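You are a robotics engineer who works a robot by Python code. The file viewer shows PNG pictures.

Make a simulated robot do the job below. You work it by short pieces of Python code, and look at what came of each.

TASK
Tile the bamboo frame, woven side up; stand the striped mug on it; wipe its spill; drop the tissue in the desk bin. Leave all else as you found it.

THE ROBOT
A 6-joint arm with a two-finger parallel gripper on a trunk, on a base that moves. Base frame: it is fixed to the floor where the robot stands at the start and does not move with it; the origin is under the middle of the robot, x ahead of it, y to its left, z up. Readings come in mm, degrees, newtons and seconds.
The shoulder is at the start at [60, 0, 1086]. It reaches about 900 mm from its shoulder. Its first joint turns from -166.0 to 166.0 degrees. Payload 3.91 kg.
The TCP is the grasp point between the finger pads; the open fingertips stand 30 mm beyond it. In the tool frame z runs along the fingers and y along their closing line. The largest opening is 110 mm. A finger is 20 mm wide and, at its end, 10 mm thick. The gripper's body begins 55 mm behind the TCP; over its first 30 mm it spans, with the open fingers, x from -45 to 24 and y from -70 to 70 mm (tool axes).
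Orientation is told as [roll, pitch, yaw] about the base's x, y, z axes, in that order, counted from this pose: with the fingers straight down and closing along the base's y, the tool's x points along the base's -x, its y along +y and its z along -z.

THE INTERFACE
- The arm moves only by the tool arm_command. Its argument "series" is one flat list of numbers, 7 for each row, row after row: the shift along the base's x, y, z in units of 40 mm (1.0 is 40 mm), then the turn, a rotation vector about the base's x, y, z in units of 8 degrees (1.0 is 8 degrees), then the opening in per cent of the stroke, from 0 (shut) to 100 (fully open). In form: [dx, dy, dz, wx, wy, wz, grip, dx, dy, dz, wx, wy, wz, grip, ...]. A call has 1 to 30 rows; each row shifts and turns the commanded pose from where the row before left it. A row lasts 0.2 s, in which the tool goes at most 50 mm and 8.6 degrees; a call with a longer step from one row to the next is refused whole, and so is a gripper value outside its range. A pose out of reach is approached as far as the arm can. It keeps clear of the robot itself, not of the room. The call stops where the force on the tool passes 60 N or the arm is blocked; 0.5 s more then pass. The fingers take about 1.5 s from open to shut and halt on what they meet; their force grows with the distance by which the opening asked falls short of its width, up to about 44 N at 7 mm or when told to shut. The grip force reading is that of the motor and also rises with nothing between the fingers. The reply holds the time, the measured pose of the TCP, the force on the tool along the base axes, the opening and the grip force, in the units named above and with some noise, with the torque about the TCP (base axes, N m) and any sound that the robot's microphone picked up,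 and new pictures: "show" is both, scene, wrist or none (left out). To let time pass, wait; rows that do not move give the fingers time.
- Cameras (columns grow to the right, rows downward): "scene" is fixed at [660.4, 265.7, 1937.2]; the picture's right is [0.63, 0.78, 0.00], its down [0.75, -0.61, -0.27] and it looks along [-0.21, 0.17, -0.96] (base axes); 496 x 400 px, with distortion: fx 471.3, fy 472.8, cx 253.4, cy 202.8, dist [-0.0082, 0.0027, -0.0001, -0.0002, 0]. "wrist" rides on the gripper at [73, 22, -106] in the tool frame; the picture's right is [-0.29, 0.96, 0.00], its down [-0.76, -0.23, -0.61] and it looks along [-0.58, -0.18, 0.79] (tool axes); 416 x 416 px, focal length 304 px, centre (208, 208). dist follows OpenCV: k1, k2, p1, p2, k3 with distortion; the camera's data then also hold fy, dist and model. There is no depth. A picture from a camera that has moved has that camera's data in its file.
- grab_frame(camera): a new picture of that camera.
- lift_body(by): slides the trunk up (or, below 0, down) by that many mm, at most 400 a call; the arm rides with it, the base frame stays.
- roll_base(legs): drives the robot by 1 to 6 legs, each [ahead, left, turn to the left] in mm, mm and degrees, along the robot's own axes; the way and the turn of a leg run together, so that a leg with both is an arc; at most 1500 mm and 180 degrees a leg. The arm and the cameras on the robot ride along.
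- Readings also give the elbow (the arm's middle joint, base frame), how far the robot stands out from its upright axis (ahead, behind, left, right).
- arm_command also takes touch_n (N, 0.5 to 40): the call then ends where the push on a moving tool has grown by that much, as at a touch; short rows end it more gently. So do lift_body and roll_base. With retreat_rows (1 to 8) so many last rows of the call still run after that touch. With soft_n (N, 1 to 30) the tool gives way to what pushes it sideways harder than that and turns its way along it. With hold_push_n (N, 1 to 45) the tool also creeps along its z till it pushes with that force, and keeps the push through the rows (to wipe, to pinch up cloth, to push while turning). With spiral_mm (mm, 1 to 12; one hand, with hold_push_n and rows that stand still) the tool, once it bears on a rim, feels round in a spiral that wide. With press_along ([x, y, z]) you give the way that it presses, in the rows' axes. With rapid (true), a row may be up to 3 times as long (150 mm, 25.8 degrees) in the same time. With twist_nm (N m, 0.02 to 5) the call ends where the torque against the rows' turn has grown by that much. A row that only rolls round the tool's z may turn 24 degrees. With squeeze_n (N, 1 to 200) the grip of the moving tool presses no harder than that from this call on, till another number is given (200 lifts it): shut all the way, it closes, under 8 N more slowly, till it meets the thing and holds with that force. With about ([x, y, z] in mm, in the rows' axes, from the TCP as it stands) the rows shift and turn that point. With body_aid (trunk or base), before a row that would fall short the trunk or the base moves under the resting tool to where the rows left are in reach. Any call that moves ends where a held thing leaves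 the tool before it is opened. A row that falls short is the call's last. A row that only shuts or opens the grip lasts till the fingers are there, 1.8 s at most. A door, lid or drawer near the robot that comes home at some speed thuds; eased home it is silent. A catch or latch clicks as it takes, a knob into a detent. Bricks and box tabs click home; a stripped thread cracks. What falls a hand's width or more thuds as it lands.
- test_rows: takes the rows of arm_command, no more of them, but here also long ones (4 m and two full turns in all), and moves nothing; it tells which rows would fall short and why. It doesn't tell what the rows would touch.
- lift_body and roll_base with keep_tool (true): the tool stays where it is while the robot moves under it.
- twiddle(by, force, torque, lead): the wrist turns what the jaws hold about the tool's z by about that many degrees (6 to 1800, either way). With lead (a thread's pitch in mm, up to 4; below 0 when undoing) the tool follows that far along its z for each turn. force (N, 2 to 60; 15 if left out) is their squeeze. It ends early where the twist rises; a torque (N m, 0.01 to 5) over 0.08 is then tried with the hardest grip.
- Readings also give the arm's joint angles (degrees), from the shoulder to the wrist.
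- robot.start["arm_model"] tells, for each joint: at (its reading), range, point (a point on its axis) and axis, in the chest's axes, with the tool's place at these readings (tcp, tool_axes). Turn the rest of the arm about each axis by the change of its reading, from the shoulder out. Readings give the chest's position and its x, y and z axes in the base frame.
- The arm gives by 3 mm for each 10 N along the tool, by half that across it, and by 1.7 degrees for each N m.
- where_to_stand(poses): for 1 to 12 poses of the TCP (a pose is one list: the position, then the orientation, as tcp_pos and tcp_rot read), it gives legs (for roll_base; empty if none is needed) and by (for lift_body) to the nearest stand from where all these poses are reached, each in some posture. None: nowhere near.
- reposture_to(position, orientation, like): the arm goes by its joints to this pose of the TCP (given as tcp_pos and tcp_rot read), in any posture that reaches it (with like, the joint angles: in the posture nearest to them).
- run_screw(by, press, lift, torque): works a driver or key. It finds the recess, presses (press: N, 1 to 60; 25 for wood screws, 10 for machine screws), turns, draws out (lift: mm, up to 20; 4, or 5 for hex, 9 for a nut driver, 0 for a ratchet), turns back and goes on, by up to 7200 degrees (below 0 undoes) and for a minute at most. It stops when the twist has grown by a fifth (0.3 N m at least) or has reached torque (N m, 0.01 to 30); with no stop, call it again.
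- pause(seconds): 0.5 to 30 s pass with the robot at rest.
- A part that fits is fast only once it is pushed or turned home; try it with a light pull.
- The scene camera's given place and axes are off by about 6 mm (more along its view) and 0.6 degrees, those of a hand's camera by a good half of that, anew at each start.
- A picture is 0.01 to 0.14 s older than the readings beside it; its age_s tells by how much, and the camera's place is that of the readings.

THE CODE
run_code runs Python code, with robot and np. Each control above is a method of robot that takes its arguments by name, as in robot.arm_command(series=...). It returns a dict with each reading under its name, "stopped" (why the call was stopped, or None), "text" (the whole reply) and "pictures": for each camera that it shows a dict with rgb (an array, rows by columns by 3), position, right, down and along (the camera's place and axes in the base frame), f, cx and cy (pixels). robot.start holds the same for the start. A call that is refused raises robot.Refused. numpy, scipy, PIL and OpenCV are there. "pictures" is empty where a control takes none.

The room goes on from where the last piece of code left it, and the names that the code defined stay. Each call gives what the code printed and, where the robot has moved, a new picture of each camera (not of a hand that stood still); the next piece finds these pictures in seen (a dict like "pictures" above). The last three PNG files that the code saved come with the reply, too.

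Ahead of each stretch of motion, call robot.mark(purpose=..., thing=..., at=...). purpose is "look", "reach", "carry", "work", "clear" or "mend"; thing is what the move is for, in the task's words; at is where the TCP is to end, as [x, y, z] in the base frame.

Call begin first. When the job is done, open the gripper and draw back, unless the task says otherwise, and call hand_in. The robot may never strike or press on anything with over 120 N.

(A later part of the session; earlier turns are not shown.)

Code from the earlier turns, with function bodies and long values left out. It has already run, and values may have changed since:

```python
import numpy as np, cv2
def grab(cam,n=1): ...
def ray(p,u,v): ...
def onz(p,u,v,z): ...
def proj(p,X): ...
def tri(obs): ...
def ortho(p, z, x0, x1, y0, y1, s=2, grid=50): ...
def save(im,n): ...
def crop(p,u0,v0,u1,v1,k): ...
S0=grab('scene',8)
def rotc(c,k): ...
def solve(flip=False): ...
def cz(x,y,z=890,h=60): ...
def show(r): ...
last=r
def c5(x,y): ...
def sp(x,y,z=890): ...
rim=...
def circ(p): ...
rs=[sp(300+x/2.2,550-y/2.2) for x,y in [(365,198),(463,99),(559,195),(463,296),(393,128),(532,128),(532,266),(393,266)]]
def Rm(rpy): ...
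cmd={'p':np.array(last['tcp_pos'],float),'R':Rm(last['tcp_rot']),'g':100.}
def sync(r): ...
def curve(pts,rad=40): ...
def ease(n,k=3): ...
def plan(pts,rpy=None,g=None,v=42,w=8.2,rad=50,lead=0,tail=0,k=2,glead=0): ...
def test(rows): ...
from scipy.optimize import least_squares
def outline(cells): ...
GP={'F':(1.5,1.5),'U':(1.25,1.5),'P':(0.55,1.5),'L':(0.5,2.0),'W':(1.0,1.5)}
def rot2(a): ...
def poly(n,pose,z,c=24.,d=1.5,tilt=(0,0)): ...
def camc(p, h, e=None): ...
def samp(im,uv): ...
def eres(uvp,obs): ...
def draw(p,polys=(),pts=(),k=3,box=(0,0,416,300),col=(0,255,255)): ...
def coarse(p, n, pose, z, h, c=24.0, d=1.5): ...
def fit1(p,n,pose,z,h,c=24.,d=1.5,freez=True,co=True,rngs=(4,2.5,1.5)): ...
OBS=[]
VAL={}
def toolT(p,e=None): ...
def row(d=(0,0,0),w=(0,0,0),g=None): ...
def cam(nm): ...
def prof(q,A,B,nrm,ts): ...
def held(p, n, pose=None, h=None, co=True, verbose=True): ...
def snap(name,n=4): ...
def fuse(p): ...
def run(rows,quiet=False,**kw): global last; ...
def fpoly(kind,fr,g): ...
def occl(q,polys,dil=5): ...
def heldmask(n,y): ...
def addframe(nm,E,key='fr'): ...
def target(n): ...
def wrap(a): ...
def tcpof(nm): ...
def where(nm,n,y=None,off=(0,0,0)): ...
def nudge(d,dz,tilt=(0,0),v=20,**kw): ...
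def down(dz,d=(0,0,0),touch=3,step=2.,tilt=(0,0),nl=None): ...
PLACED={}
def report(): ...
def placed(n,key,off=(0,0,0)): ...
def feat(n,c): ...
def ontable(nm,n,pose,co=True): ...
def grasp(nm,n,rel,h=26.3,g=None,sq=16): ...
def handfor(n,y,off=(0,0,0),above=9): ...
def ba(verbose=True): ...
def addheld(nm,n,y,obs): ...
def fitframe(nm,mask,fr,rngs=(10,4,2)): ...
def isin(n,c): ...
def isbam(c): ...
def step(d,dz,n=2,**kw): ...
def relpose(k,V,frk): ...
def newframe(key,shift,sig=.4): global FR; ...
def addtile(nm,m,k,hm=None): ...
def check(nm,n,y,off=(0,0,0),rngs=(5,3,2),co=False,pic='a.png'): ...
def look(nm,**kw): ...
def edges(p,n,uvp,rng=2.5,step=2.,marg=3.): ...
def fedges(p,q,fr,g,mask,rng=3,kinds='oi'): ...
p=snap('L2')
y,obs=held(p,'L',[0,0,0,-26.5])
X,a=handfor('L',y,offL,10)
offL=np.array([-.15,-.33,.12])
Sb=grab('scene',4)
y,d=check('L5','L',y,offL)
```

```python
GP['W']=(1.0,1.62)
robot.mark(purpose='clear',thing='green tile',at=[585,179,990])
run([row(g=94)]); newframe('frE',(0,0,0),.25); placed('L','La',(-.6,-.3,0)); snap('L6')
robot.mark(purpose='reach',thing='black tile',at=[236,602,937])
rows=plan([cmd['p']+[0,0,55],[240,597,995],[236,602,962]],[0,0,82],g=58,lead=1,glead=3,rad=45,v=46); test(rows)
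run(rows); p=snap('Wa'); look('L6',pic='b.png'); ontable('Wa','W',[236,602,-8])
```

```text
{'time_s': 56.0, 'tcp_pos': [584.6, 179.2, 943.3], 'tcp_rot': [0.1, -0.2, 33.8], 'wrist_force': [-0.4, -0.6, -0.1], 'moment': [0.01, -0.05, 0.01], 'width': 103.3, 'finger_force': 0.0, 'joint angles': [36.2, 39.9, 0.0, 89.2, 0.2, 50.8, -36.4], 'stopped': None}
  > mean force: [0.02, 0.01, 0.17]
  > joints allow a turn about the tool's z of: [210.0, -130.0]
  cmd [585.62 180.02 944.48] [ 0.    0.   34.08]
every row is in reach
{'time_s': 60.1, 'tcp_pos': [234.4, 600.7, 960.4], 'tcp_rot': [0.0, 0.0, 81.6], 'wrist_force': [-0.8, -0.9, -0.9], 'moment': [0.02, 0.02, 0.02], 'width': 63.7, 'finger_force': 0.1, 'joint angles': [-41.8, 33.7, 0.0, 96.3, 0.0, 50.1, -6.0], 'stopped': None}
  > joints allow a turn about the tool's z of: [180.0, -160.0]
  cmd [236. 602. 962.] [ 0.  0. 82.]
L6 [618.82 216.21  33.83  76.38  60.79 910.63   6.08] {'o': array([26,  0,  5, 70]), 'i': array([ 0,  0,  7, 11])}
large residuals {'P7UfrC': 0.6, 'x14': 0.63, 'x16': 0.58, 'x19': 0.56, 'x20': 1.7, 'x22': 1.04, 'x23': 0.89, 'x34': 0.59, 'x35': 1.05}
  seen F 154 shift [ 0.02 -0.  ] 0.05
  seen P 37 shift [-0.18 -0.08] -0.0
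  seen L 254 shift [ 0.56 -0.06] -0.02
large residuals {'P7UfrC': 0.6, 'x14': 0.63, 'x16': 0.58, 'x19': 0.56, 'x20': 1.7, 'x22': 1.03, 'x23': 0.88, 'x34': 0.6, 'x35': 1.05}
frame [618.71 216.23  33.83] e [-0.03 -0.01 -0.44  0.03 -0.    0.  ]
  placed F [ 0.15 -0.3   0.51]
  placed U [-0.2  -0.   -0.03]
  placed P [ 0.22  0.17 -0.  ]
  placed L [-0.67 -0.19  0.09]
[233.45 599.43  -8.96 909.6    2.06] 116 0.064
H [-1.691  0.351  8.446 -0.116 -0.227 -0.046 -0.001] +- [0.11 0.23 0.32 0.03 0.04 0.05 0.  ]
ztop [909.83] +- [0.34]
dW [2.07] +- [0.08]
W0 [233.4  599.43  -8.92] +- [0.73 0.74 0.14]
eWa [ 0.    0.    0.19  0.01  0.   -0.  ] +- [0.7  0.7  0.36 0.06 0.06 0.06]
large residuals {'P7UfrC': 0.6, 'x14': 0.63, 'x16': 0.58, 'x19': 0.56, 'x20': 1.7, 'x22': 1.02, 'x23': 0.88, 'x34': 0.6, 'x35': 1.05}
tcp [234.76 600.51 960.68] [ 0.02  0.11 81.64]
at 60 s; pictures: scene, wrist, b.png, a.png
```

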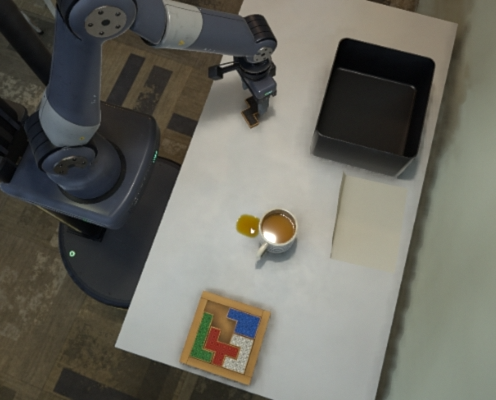

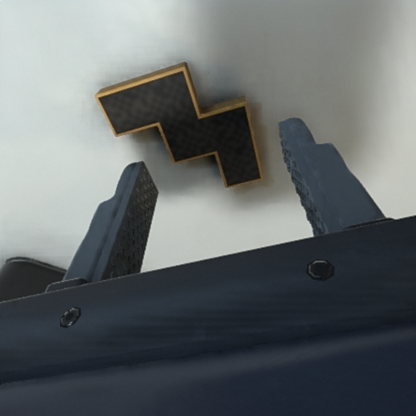

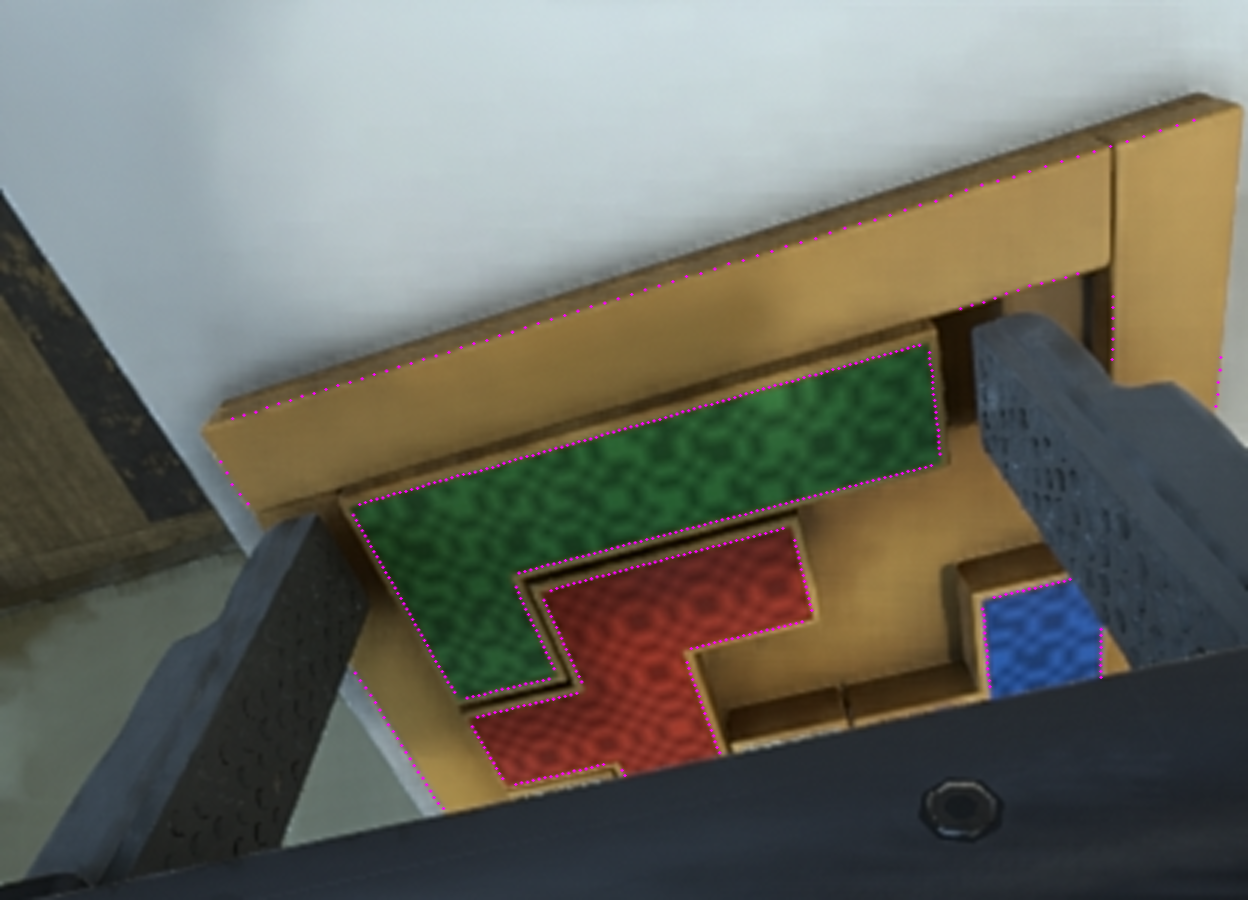

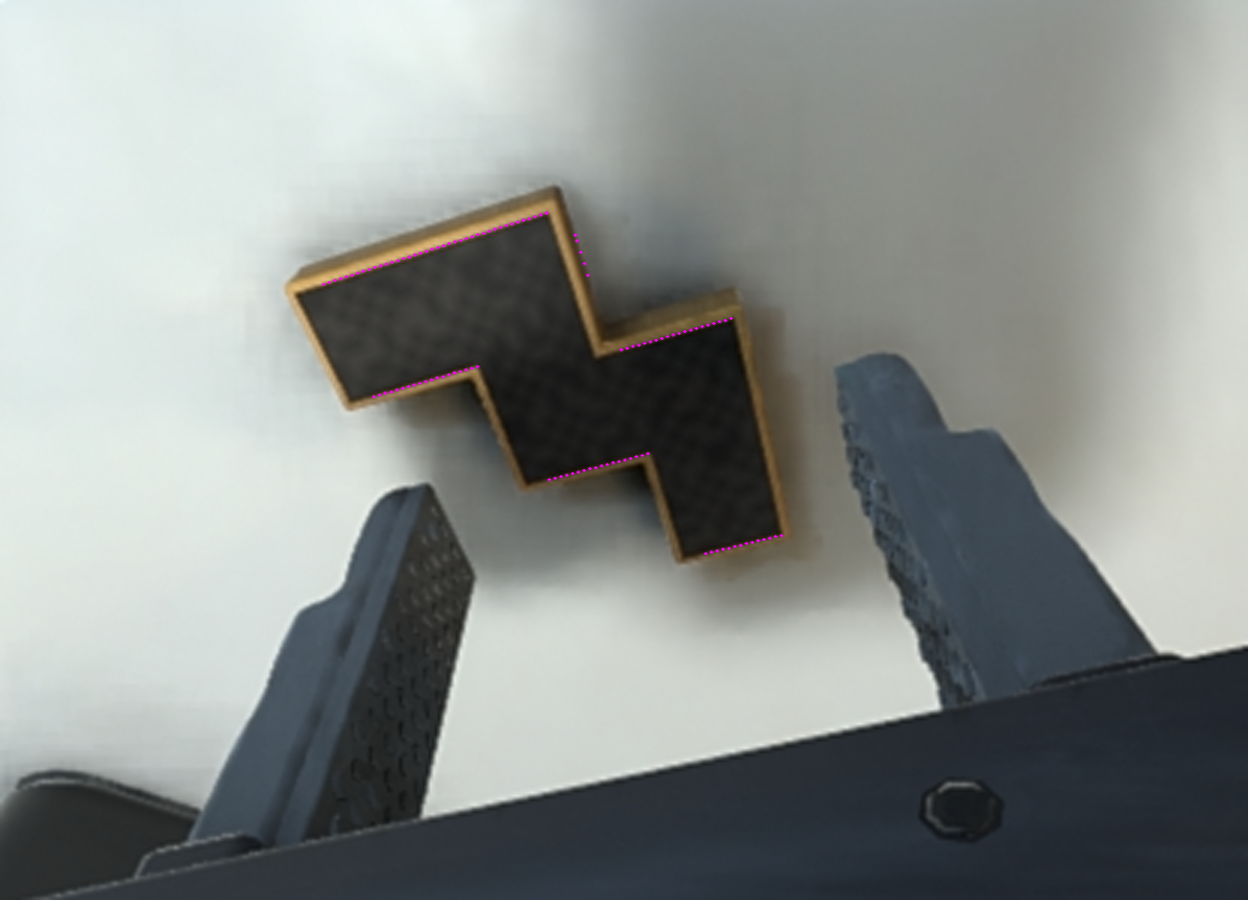

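```python
OBS.pop(); VAL.pop('W0'); ontable('Wa','W',[237.5,598.8,-8.9],co=False)
```

```text
[236.26 598.9   -8.92 909.8    2.08] 229 0.075
H [-1.695  0.351  8.445 -0.116 -0.225 -0.045 -0.001] +- [0.11 0.23 0.32 0.03 0.04 0.05 0.  ]
ztop [909.84] +- [0.34]
dW [2.08] +- [0.05]
W0 [236.27 598.97  -8.93] +- [0.7  0.73 0.1 ]
eWa [-0.   -0.    0.15  0.01  0.01  0.  ] +- [0.7  0.7  0.23 0.06 0.06 0.06]
large residuals {'P7UfrC': 0.6, 'x14': 0.63, 'x16': 0.58, 'x19': 0.56, 'x20': 1.69, 'x22': 1.02, 'x23': 0.88, 'x34': 0.6, 'x35': 1.05}
tcp [234.76 600.51 960.65] [ 0.03  0.11 81.64]
at 60 s; pictures: a.png
```

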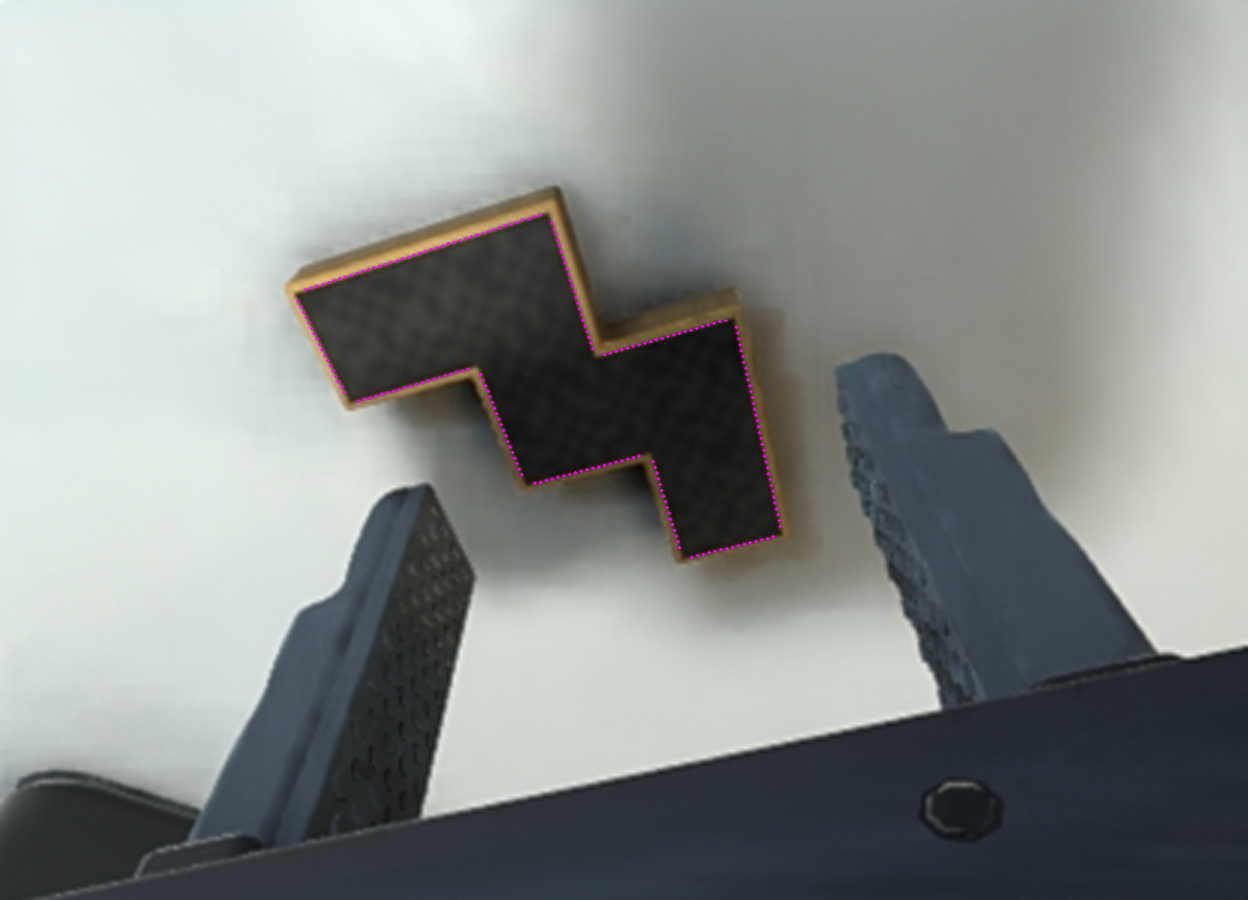

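```python
grasp('Wa','W',-90,h=27.0,sq=20); p=snap('Wb'); y,obs=held(p,'W',[0,0,-90,-27],co=False); save(draw(p,[],obs[:,1:]),'b.png')
```

```text
{'time_s': 62.0, 'tcp_pos': [237.1, 600.4, 938.8], 'tcp_rot': [0.1, -0.2, 81.1], 'wrist_force': [0.1, -1.7, 0.0], 'moment': [-0.02, -0.01, -0.03], 'width': 46.9, 'finger_force': 12.6, 'joint angles': [-41.5, 36.2, 0.0, 97.4, 0.2, 46.1, -5.9], 'stopped': None}
  > joints allow a turn about the tool's z of: [170.0, -160.0]
  cmd [237.51 600.46 938.19] [-0.02 -0.06 81.43]
held W flat [  0.71  -0.03 -89.9  -27.77   2.05] 0.13 tilted [  0.679   0.008 -90.062 -27.723  -0.003  -0.008   2.073] 232 0.073
at 62 s; pictures: scene, wrist, b.png
```

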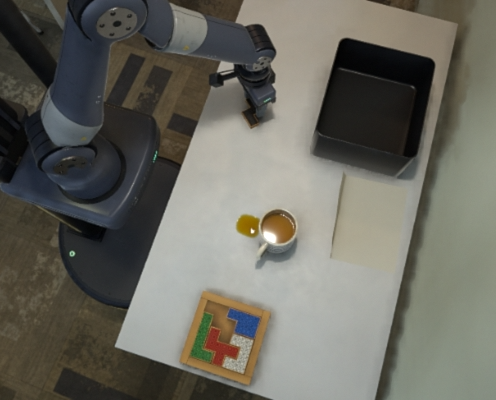

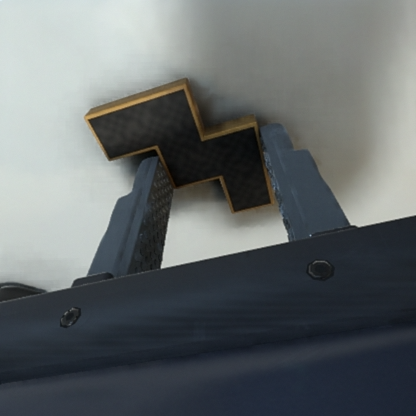

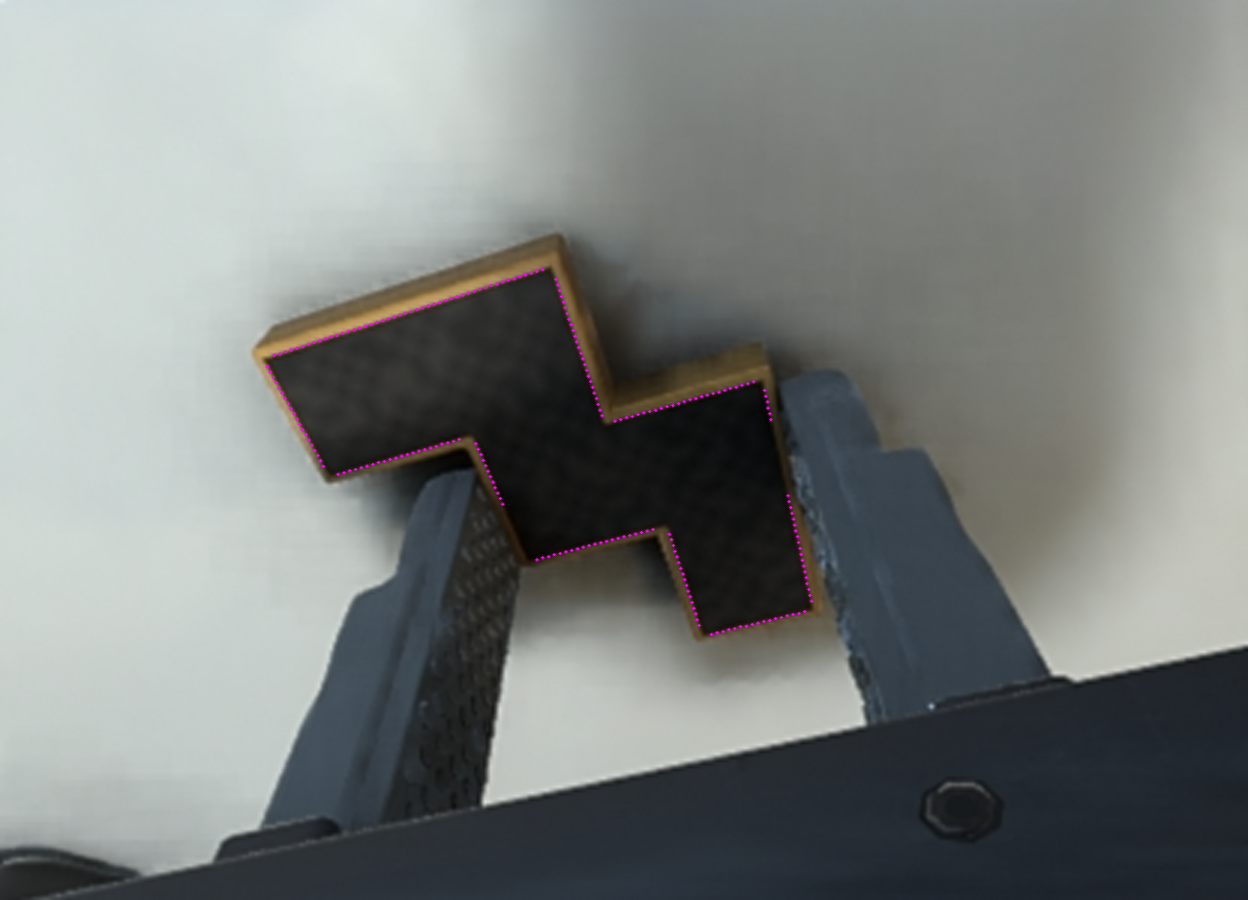

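```python
offW=np.array([-.07,-.03,0])
X,a=handfor('W',y,offW,10); print(X,a)
robot.mark(purpose='carry',thing='black tile',at=[float(X[0]),float(X[1]),947])
rows=plan([cmd['p']+[0,0,40],[395,300,980],X+[0,0,20],X],[0,0.0,a],rad=70,v=38,lead=1); print(len(rows)); test(rows)
run(rows)
y,d=check('Wc','W',y,offW)
```

```text
[596.55319685 227.58849167 958.16516253] -56.10271294686322
19
every row is in reach
{'time_s': 67.0, 'tcp_pos': [594.7, 228.3, 956.8], 'tcp_rot': [-0.1, -0.4, -56.1], 'wrist_force': [-0.8, -0.1, -0.7], 'moment': [0.04, 0.02, -0.02], 'width': 46.6, 'finger_force': 16.7, 'joint angles': [29.9, 39.8, 0.0, 86.2, -0.4, 53.9, 60.3], 'stopped': None}
  > joints allow a turn about the tool's z of: [110.0, -230.0]
  cmd [596.55 227.59 958.17] [  0.    0.  -56.1]
held W flat [  0.65  -0.04 -89.88 -27.74   2.05] 0.125 tilted [  0.624  -0.001 -90.043 -27.699  -0.003  -0.008   2.067] 253 0.068
Wc [617.79 215.28  33.94  76.33  60.64 910.2    6.08] {'o': array([ 0, 57,  0, 33]), 'i': array([ 0,  0, 28,  0])}
large residuals {'P7UfrC': 0.6, 'x14': 0.63, 'x16': 0.58, 'x19': 0.56, 'x20': 1.7, 'x22': 1.02, 'x23': 0.9, 'x34': 0.59, 'x35': 1.05}
  seen F 62 shift [-0.01  0.08] -0.06
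  seen U 82 shift [ 0.15 -0.11] 0.05
  seen P 197 shift [ 0.25 -0.2 ] 0.06
  seen L 72 shift [-0.09  0.03] -0.11
large residuals {'P7UfrC': 0.61, 'x14': 0.64, 'x16': 0.58, 'x19': 0.57, 'x20': 1.7, 'x22': 1.03, 'x23': 0.95, 'x34': 0.6, 'x35': 1.06}
frame [618.21 215.75  33.86] e [ 0.43  0.51  0.06 -0.03 -0.01 -0.  ]
  placed F [ 0.14 -0.33  0.5 ]
  placed U [-0.05 -0.05  0.09]
  placed P [0.41 0.06 0.08]
  placed L [-0.69 -0.2   0.05]
W error in frame axes [ 0.38  0.81 -0.03] bottom above rim 8.7 9.4 tcp [595.94 228.03 957.11] [ -0.09  -0.33 -56.12]
at 67 s; pictures: scene, wrist, a.png
```

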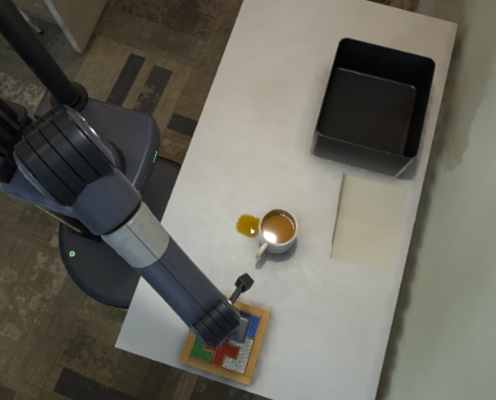

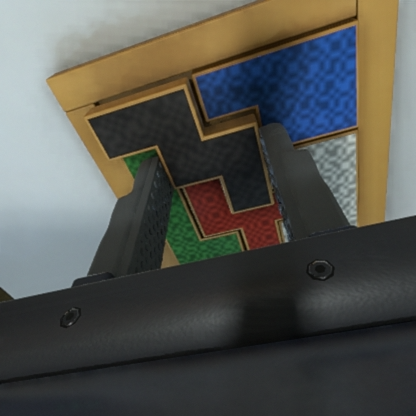

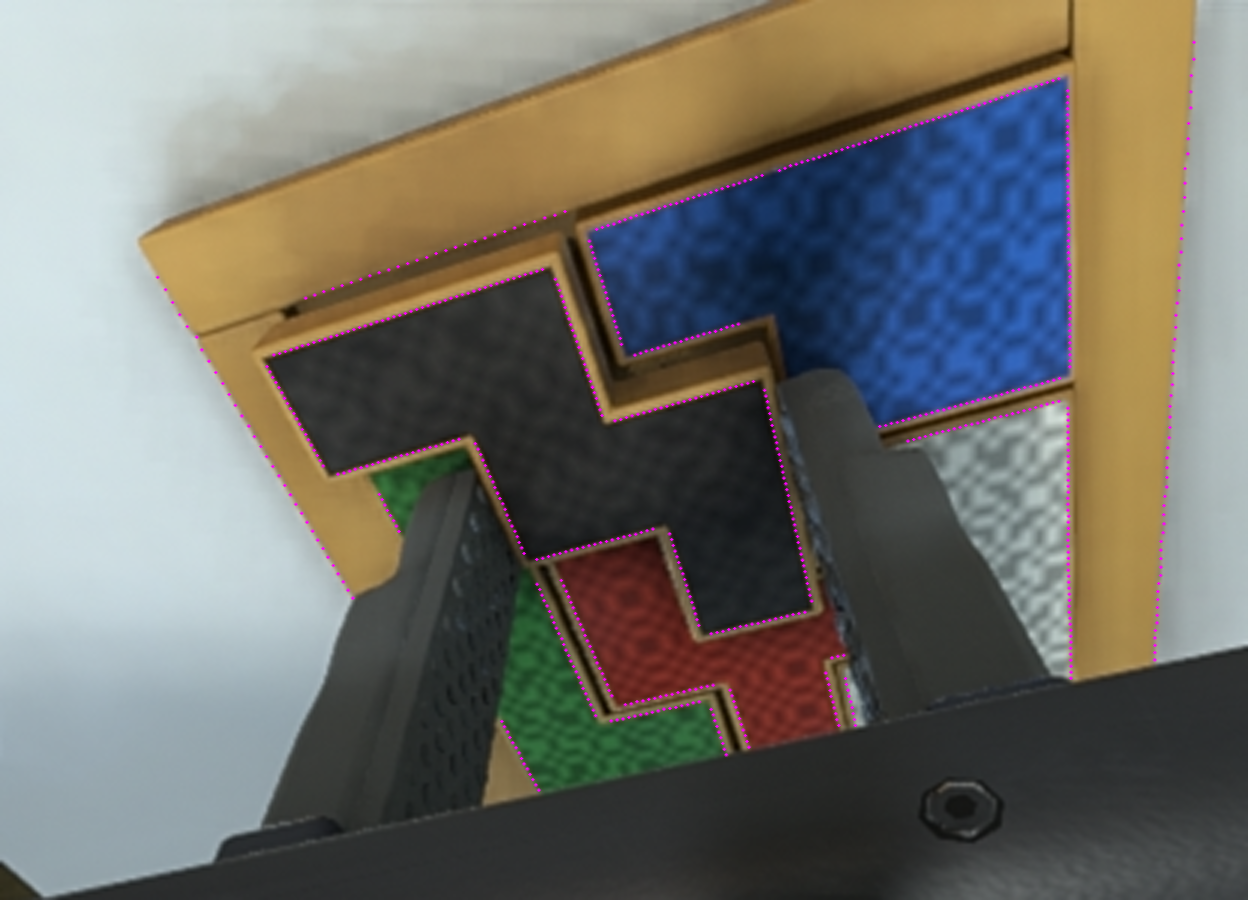

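```python
offW=np.array([0,-.08,0]); d=where('Wc','W',off=offW)
step(d*[.9,.9,0,1],-(d[3]-5.6)); y,d=check('Wd','W',y,offW)
```

```text
W error in frame axes [ 0.31  0.86 -0.03] bottom above rim 8.7 9.4 tcp [595.94 228.03 957.11] [ -0.09  -0.33 -56.12]
{'time_s': 67.8, 'tcp_pos': [596.1, 226.0, 954.3], 'tcp_rot': [-0.2, -0.4, -56.1], 'wrist_force': [0.5, -0.5, -0.6], 'moment': [0.0, 0.02, 0.03], 'width': 46.6, 'finger_force': 17.3, 'joint angles': [30.1, 40.1, 0.0, 86.3, -0.4, 53.5, 60.1], 'stopped': None}
  > joints allow a turn about the tool's z of: [110.0, -230.0]
  cmd [596.75 226.79 954.77] [  0.    0.  -56.1]
held W flat [  0.58  -0.04 -89.89 -27.72   2.04] 0.122 tilted [  0.553  -0.005 -90.053 -27.698  -0.002  -0.008   2.068] 253 0.067
Wd [618.34 214.71  33.98  76.36  60.63 910.29   6.08] {'o': array([ 0, 56,  0, 33]), 'i': array([ 0,  0, 27,  0])}
large residuals {'P7UfrC': 0.61, 'x14': 0.64, 'x16': 0.58, 'x19': 0.57, 'x20': 1.7, 'x22': 1.03, 'x23': 0.96, 'x34': 0.59, 'x35': 1.06}
  seen F 60 shift [0.05 0.09] -0.04
  seen U 79 shift [-0.04 -0.01] -0.13
  seen P 204 shift [ 0.08 -0.05] -0.07
  seen L 71 shift [-0.03  0.05] -0.06
large residuals {'P7UfrC': 0.6, 'x14': 0.64, 'x16': 0.58, 'x19': 0.57, 'x20': 1.7, 'x22': 1.03, 'x23': 0.95, 'x34': 0.6, 'x35': 1.06}
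frame [618.24 215.42  33.89] e [-0.14  0.71 -0.09  0.01 -0.04 -0.02]
  placed F [ 0.13 -0.33  0.49]
  placed U [-0.06 -0.05  0.03]
  placed P [0.45 0.03 0.04]
  placed L [-0.71 -0.18  0.04]
W error in frame axes [-0.23 -0.35 -0.08] bottom above rim 6.0 6.7 tcp [596.24 226.36 954.37] [ -0.13  -0.31 -56.14]
at 68 s; pictures: scene, wrist, a.png
```

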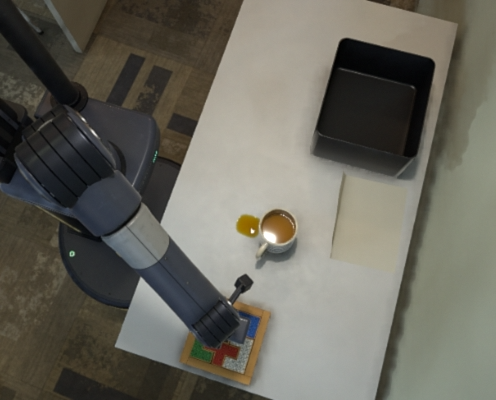

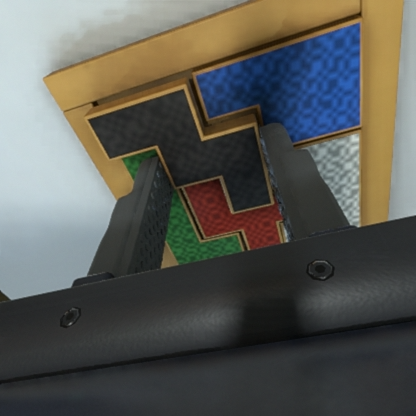

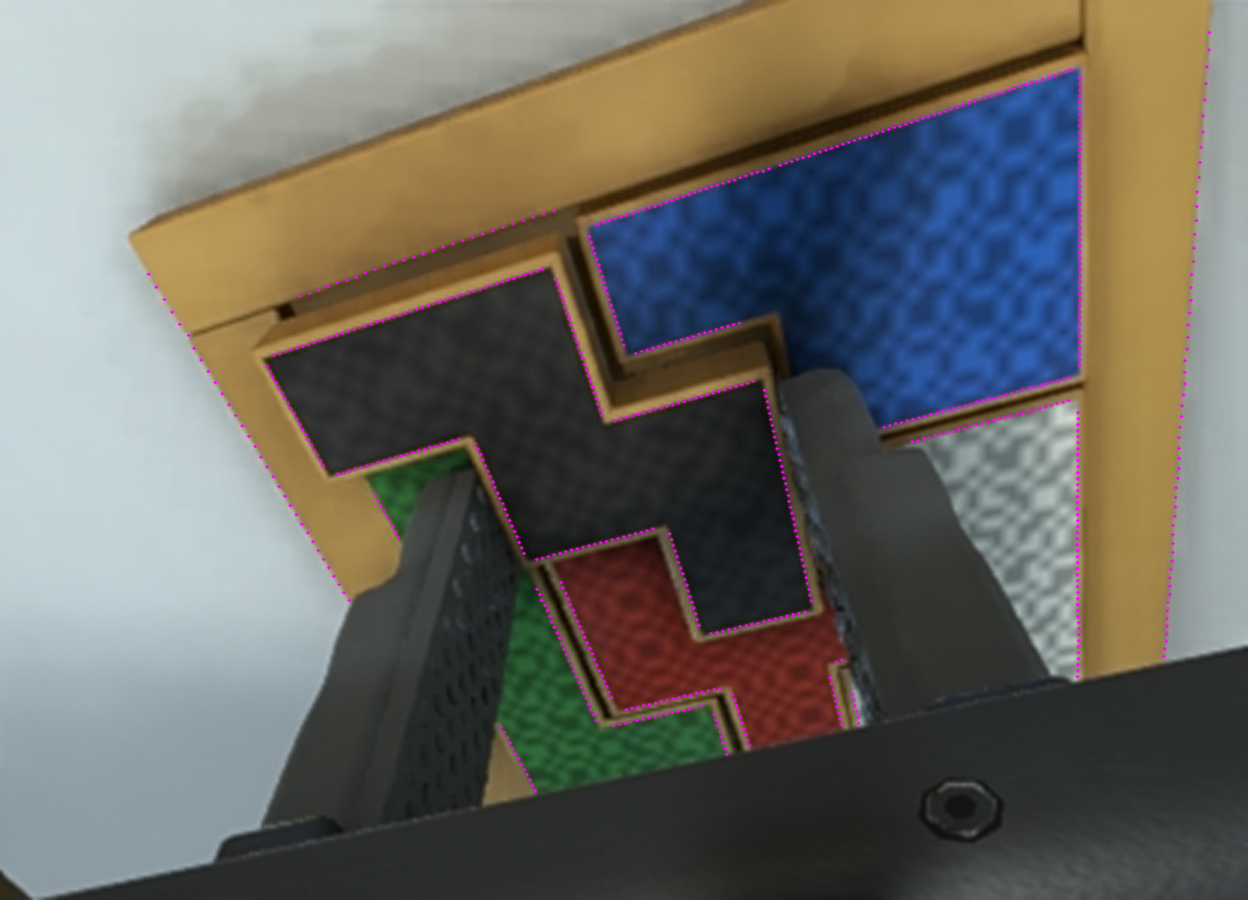

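```python
down(7.3,d*[.5,.5,0,0],touch=2.5,step=1.3,nl=1); y,d=check('We','W',y,offW)
```

```text
{'time_s': 69.3, 'tcp_pos': [595.4, 226.6, 947.5], 'tcp_rot': [-0.1, -0.4, -56.1], 'wrist_force': [0.1, 0.2, -0.1], 'moment': [0.01, 0.0, 0.0], 'width': 46.6, 'finger_force': 17.0, 'joint angles': [30.1, 40.8, 0.0, 86.7, -0.4, 52.5, 60.1], 'stopped': None}
  > joints allow a turn about the tool's z of: [110.0, -230.0]
  cmd [596.75 227.   947.47] [  0.    0.  -56.1]
held W flat [  0.54  -0.04 -89.9  -27.72   2.04] 0.12 tilted [  0.509  -0.003 -90.051 -27.671  -0.002  -0.008   2.067] 253 0.069
We [617.64 215.02  33.94  76.29  60.63 910.12   6.08] {'o': array([ 0, 41,  0, 32])}
large residuals {'P7UfrC': 0.6, 'x14': 0.64, 'x16': 0.58, 'x19': 0.57, 'x20': 1.7, 'x22': 1.03, 'x23': 0.95, 'x34': 0.6, 'x35': 1.06}
  seen F 60 shift [-0.15  0.61] 0.06
  seen U 72 shift [0.03 0.47] 0.1
  seen P 196 shift [0.03 0.51] -0.04
  seen L 74 shift [-0.07  0.53] -0.07
large residuals {'P7UfrC': 0.6, 'L6PfrE': 0.58, 'x14': 0.64, 'x16': 0.58, 'x19': 0.57, 'x20': 1.71, 'x22': 1.03, 'x23': 0.94, 'x34': 0.6, 'x35': 1.06}
frame [618.   215.43  33.89] e [ 0.73 -0.01  0.15 -0.03  0.03  0.01]
  placed F [ 0.11 -0.32  0.5 ]
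  placed U [-0.06 -0.08  0.06]
  placed P [0.45 0.02 0.04]
  placed L [-0.71 -0.17  0.03]
W error in frame axes [-0.61 -0.57 -0.06] bottom above rim -0.8 -0.1 tcp [595.8  225.98 947.62] [ -0.13  -0.33 -56.11]
at 69 s; pictures: scene, wrist, a.png
```

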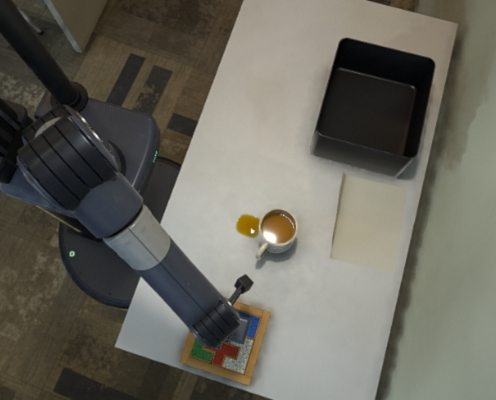

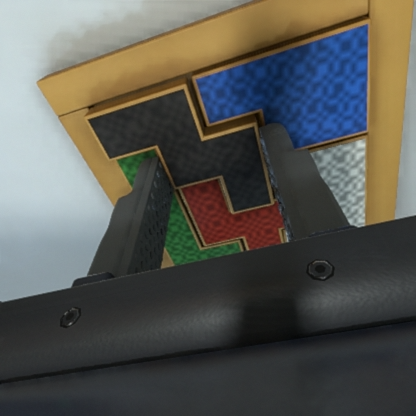

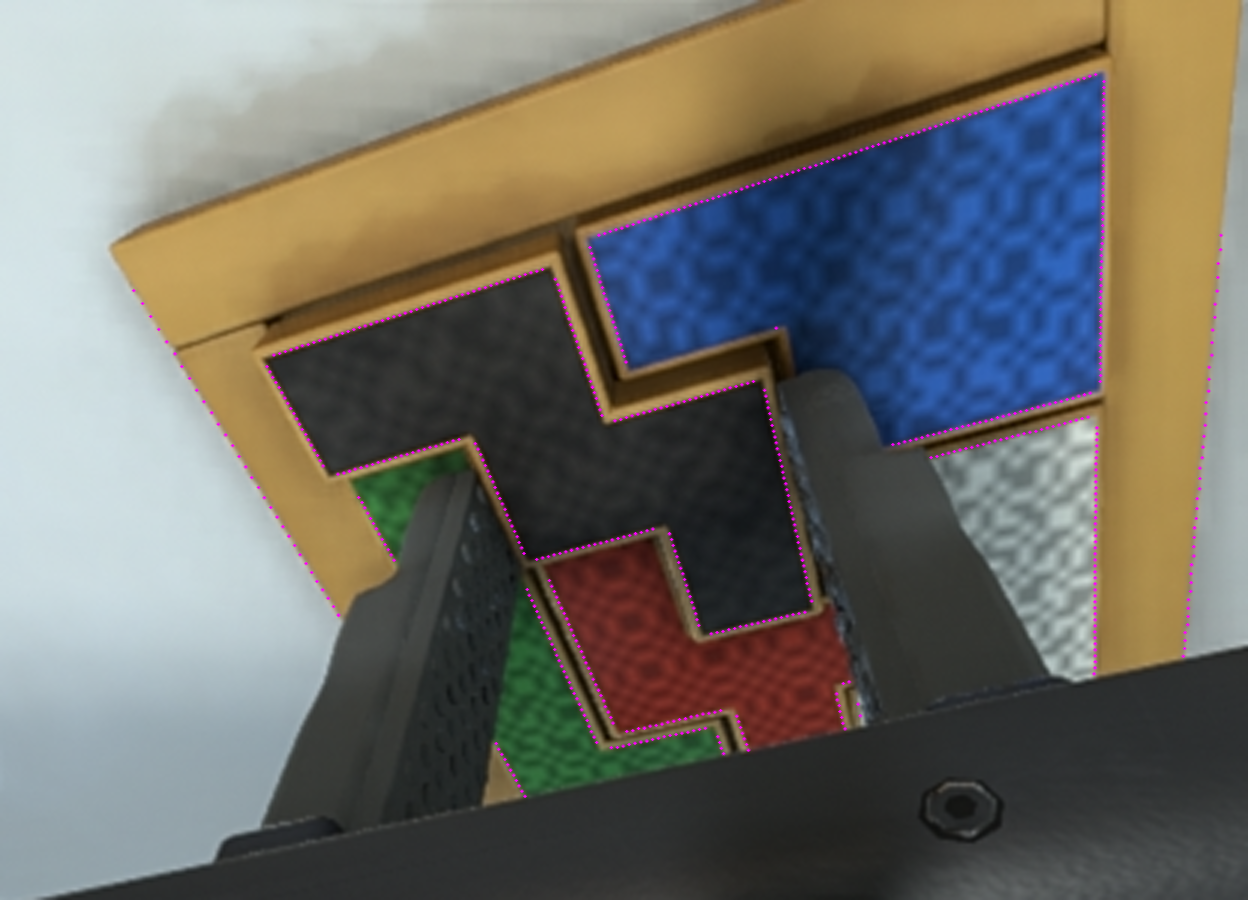

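```python
robot.mark(purpose='clear',thing='black tile',at=[596,227,1000])
run([row((d[0]*.5,d[1]*.5,-.8)),row(),row(g=50)]); newframe('frF',(0,0,0),.25); placed('W','Wp',(-.3,-.3,0)); look('Wf')
for m,k in PLACED.items():
    x,o,sd=fit1(cam('Wf'),m,VAL[k],VAL['zin'][0],np.zeros(7),24,2.05,co=False,rngs=(2,1.5)); print(m,x.round(2),len(o),round(sd,2))
```

```text
{'time_s': 70.3, 'tcp_pos': [595.9, 227.2, 946.2], 'tcp_rot': [-0.2, -0.4, -56.1], 'wrist_force': [0.3, -1.0, 0.2], 'moment': [0.02, 0.05, 0.01], 'width': 54.7, 'finger_force': 0.2, 'joint angles': [30.0, 40.9, 0.0, 86.5, -0.4, 52.6, 60.2], 'stopped': None}
  > mean force: [0.26, 0.21, -0.2]
  > joints allow a turn about the tool's z of: [110.0, -230.0]
  cmd [596.84 227.41 946.67] [  0.    0.  -56.1]
Wf [618.   215.43  33.97  76.22  60.63 909.93   6.08] {'o': array([ 0, 41,  0, 29])}
large residuals {'P7UfrC': 0.6, 'L6PfrE': 0.58, 'x14': 0.64, 'x16': 0.58, 'x19': 0.57, 'x20': 1.7, 'x22': 1.03, 'x23': 0.94, 'x34': 0.6, 'x35': 1.06}
  seen F 126 shift [-0.17 -0.21] 0.1
  seen U 79 shift [ 0.02 -0.26] -0.09
  seen P 222 shift [ 0.08 -0.25] -0.06
  seen L 116 shift [-0.08 -0.2 ] -0.13
  seen W 246 shift [ 0.5  -0.49] -0.05
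large residuals {'P7UfrC': 0.6, 'L6PfrE': 0.58, 'x14': 0.64, 'x16': 0.58, 'x19': 0.57, 'x20': 1.71, 'x22': 1.03, 'x23': 0.93, 'x34': 0.6, 'x35': 1.06}
frame [618.09 215.23  33.95] e [-0.04  0.01  0.5  -0.   -0.01  0.  ]
  placed F [-0.05 -0.29  0.6 ]
  placed U [-0.05 -0.13 -0.02]
  placed P [ 0.51  0.01 -0.01]
  placed L [-0.78 -0.15 -0.07]
  placed W [ 0.24 -0.55 -0.11]
F [631.64 194.96 214.56 914.4    2.01] 126 0.09
U [663.17 216.79  33.89 914.82   1.91] 79 0.08
P [612.25 267.76 303.94 914.59   2.04] 222 0.1
L [584.4  177.92  33.86 914.53   2.01] 116 0.11
W [596.84 225.73 213.84 914.52   2.05] 247 0.07
at 70 s; pictures: scene, wrist, a.png
```

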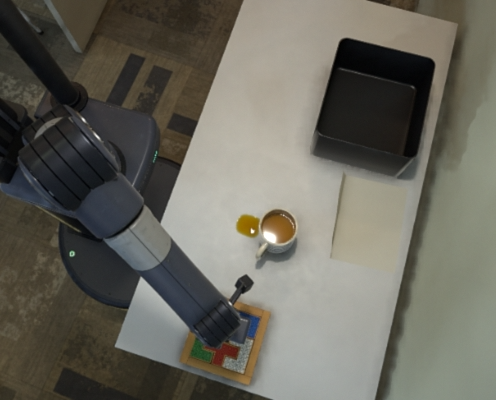

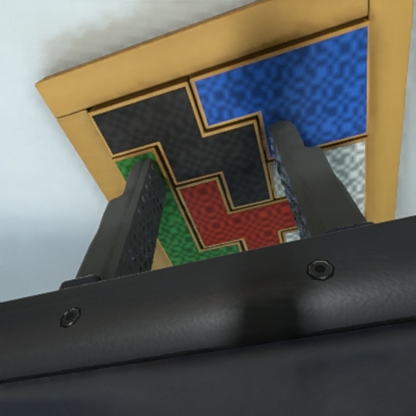

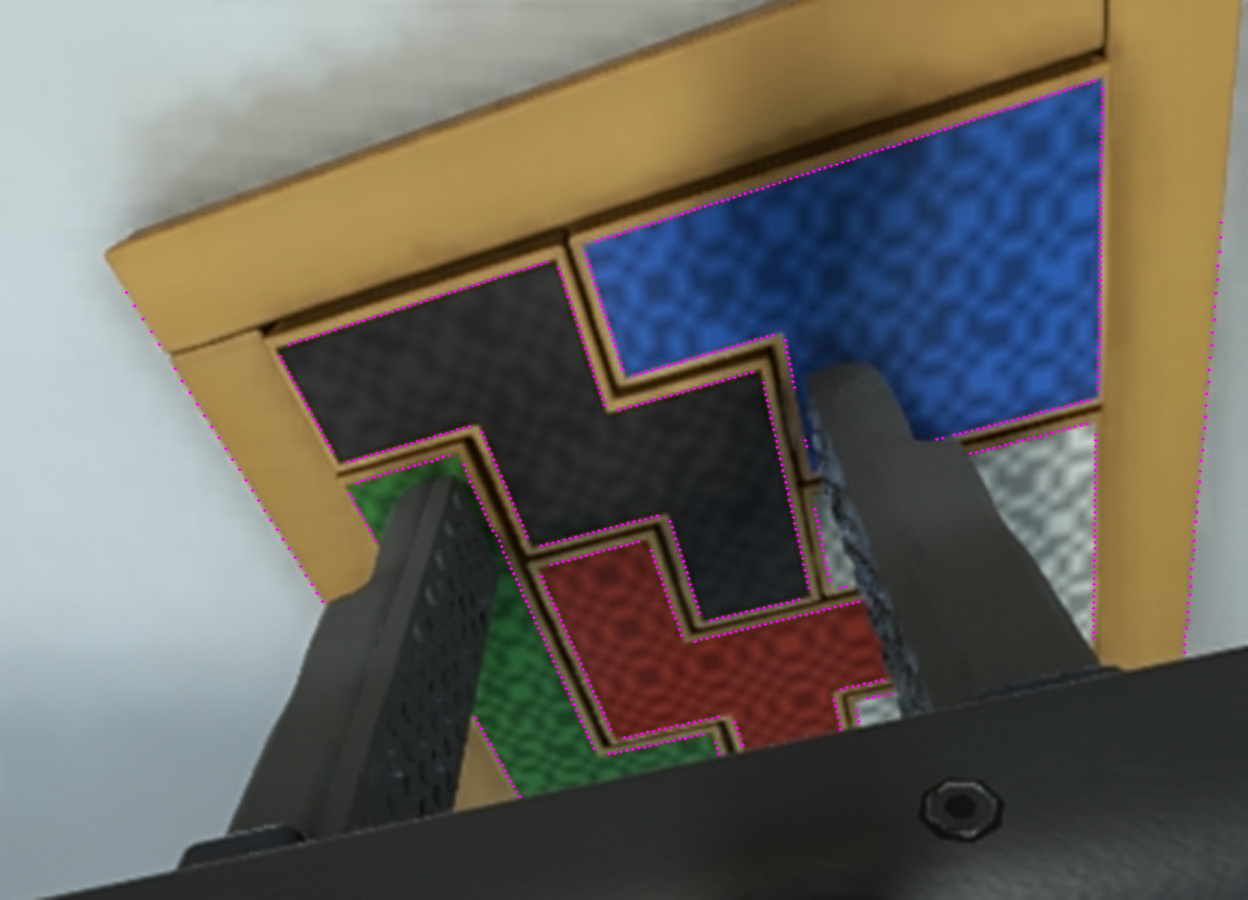

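```python
# refine the scene camera on the tiles' first places
def edges_s(p,n,uv,rng):
    return edges(p,n,uv,rng,step=1.5,marg=2.)
hs=np.zeros(7)
pts3=[];pts2=[]
for n,(sx,sy) in {'F':(744,355.5),'U':(450.1,189.5),'L':(362.5,398.6),'P':(693.5,508),'W':(237,613)}.items():
    pts3.append([*VAL[n+'0'][:2],909.8]); pts2.append(sp(sx,sy))
hs[:6]=least_squares(lambda h:np.r_[(proj(camc(S0,np.r_[h,0]),np.array(pts3))-np.array(pts2)).ravel()/.5,h/[6,6,14,.6,.6,.6]],np.zeros(6)).x
for it in range(2):
    O={n:edges_s(S0,n,proj(camc(S0,hs),poly(n,VAL[n+'0'],909.8,24,2)),1.5) for n in 'FLPW'}
    def f(h):
        q=camc(S0,np.r_[h,0]); out=[h/[6,6,14,.6,.6,.6]]
        for n,o in O.items():
            if len(o): e=eres(proj(q,poly(n,VAL[n+'0'],909.8,24,2)),o); out.append((e-e.mean())/.5)
        return np.concatenate(out)
    hs[:6]=least_squares(f,hs[:6],loss='soft_l1').x
print(hs,{n:len(o) for n,o in O.items()})
SC=camc(S0,hs); q=cam('W1')
for z in (975,980,985,990,995): print(z,circ(np.array([onz(q,*a,z) for a in rim])),circ(np.array([onz(SC,*a,z) for a in rs])))
print('base',[onz(q,u/3-.5,v/3-.5,900).round(1) for u,v in [(625,268),(660,248),(705,241),(750,250),(790,278)]])
print('handle',[onz(q,431/3,455/3,z).round(0) for z in (930,945,960)],[onz(SC,*sp(534,382),z).round(0) for z in (930,945,960)])
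```

```text
[-6.43386463  6.23032366  3.36579768  0.35653036 -0.10368948 -0.49679447  0.        ] {'F': 67, 'L': 65, 'P': 55, 'W': 47}
975 (array([526.95862448, 443.00827509]), np.float64(43.37216523420377)) (array([516.86285008, 438.67391476]), np.float64(40.74571939363142))
980 (array([524.25851743, 441.55961819]), np.float64(42.32435945121123)) (array([517.61198434, 437.72762501]), np.float64(40.53289587342098))
985 (array([521.55841037, 440.11096128]), np.float64(41.276553668221595)) (array([518.3611186 , 436.78133527]), np.float64(40.32007235321479))
990 (array([518.85830331, 438.66230438]), np.float64(40.22874788523653)) (array([519.11025287, 435.83504552]), np.float64(40.10724883299768))
995 (array([516.15819625, 437.21364747]), np.float64(39.18094210224378)) (array([519.85938713, 434.88875578]), np.float64(39.894425312794645))
base [array([494. , 405.1, 900. ]), array([485.5, 413.4, 900. ]), array([479.8, 425.4, 900. ]), array([478.3, 439. , 900. ]), array([482.4, 453.5, 900. ])]
handle [array([556., 363., 930.]), array([548., 364., 945.]), array([539., 365., 960.])] [array([534., 372., 930.]), array([536., 371., 945.]), array([538., 369., 960.])]
at 70 s; pictures: none, as the robot has not moved
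```

```python
robot.mark(purpose='reach',thing='striped mug',at=[519,438,972])
rows=plan([cmd['p']+[0,0,60],[560,330,1055],[519.5,438.5,1052]],[0,0,-75],g=100,lead=1,glead=1,rad=50,v=40); test(rows)
run(rows); p=snap('M1'); q=camc(p,VAL['H'])
def ring(c,r,z): a=np.linspace(0,2*np.pi,60); return np.c_[c[0]+r*np.cos(a),c[1]+r*np.sin(a),np.full(60,z)]
save(draw(p,[proj(q,ring((518.5,438),40.2,990.5))]),'a.png')
Sc=grab('scene',4); save(crop(Sc,170,280,290,395,8),'b.png')
```

```text
every row is in reach
{'time_s': 72.6, 'tcp_pos': [518.2, 439.0, 1050.3], 'tcp_rot': [-0.2, -0.5, -75.2], 'wrist_force': [-0.2, -0.1, 0.5], 'moment': [0.01, 0.03, -0.02], 'width': 110.0, 'finger_force': 0.1, 'joint angles': [1.6, 30.4, 0.0, 82.5, -0.6, 67.4, 107.5], 'stopped': None}
  > joints allow a turn about the tool's z of: [60.0, -280.0]
  cmd [ 519.5  438.5 1052. ] [  0.   0. -75.]
at 73 s; pictures: scene, wrist, a.png, b.png
```

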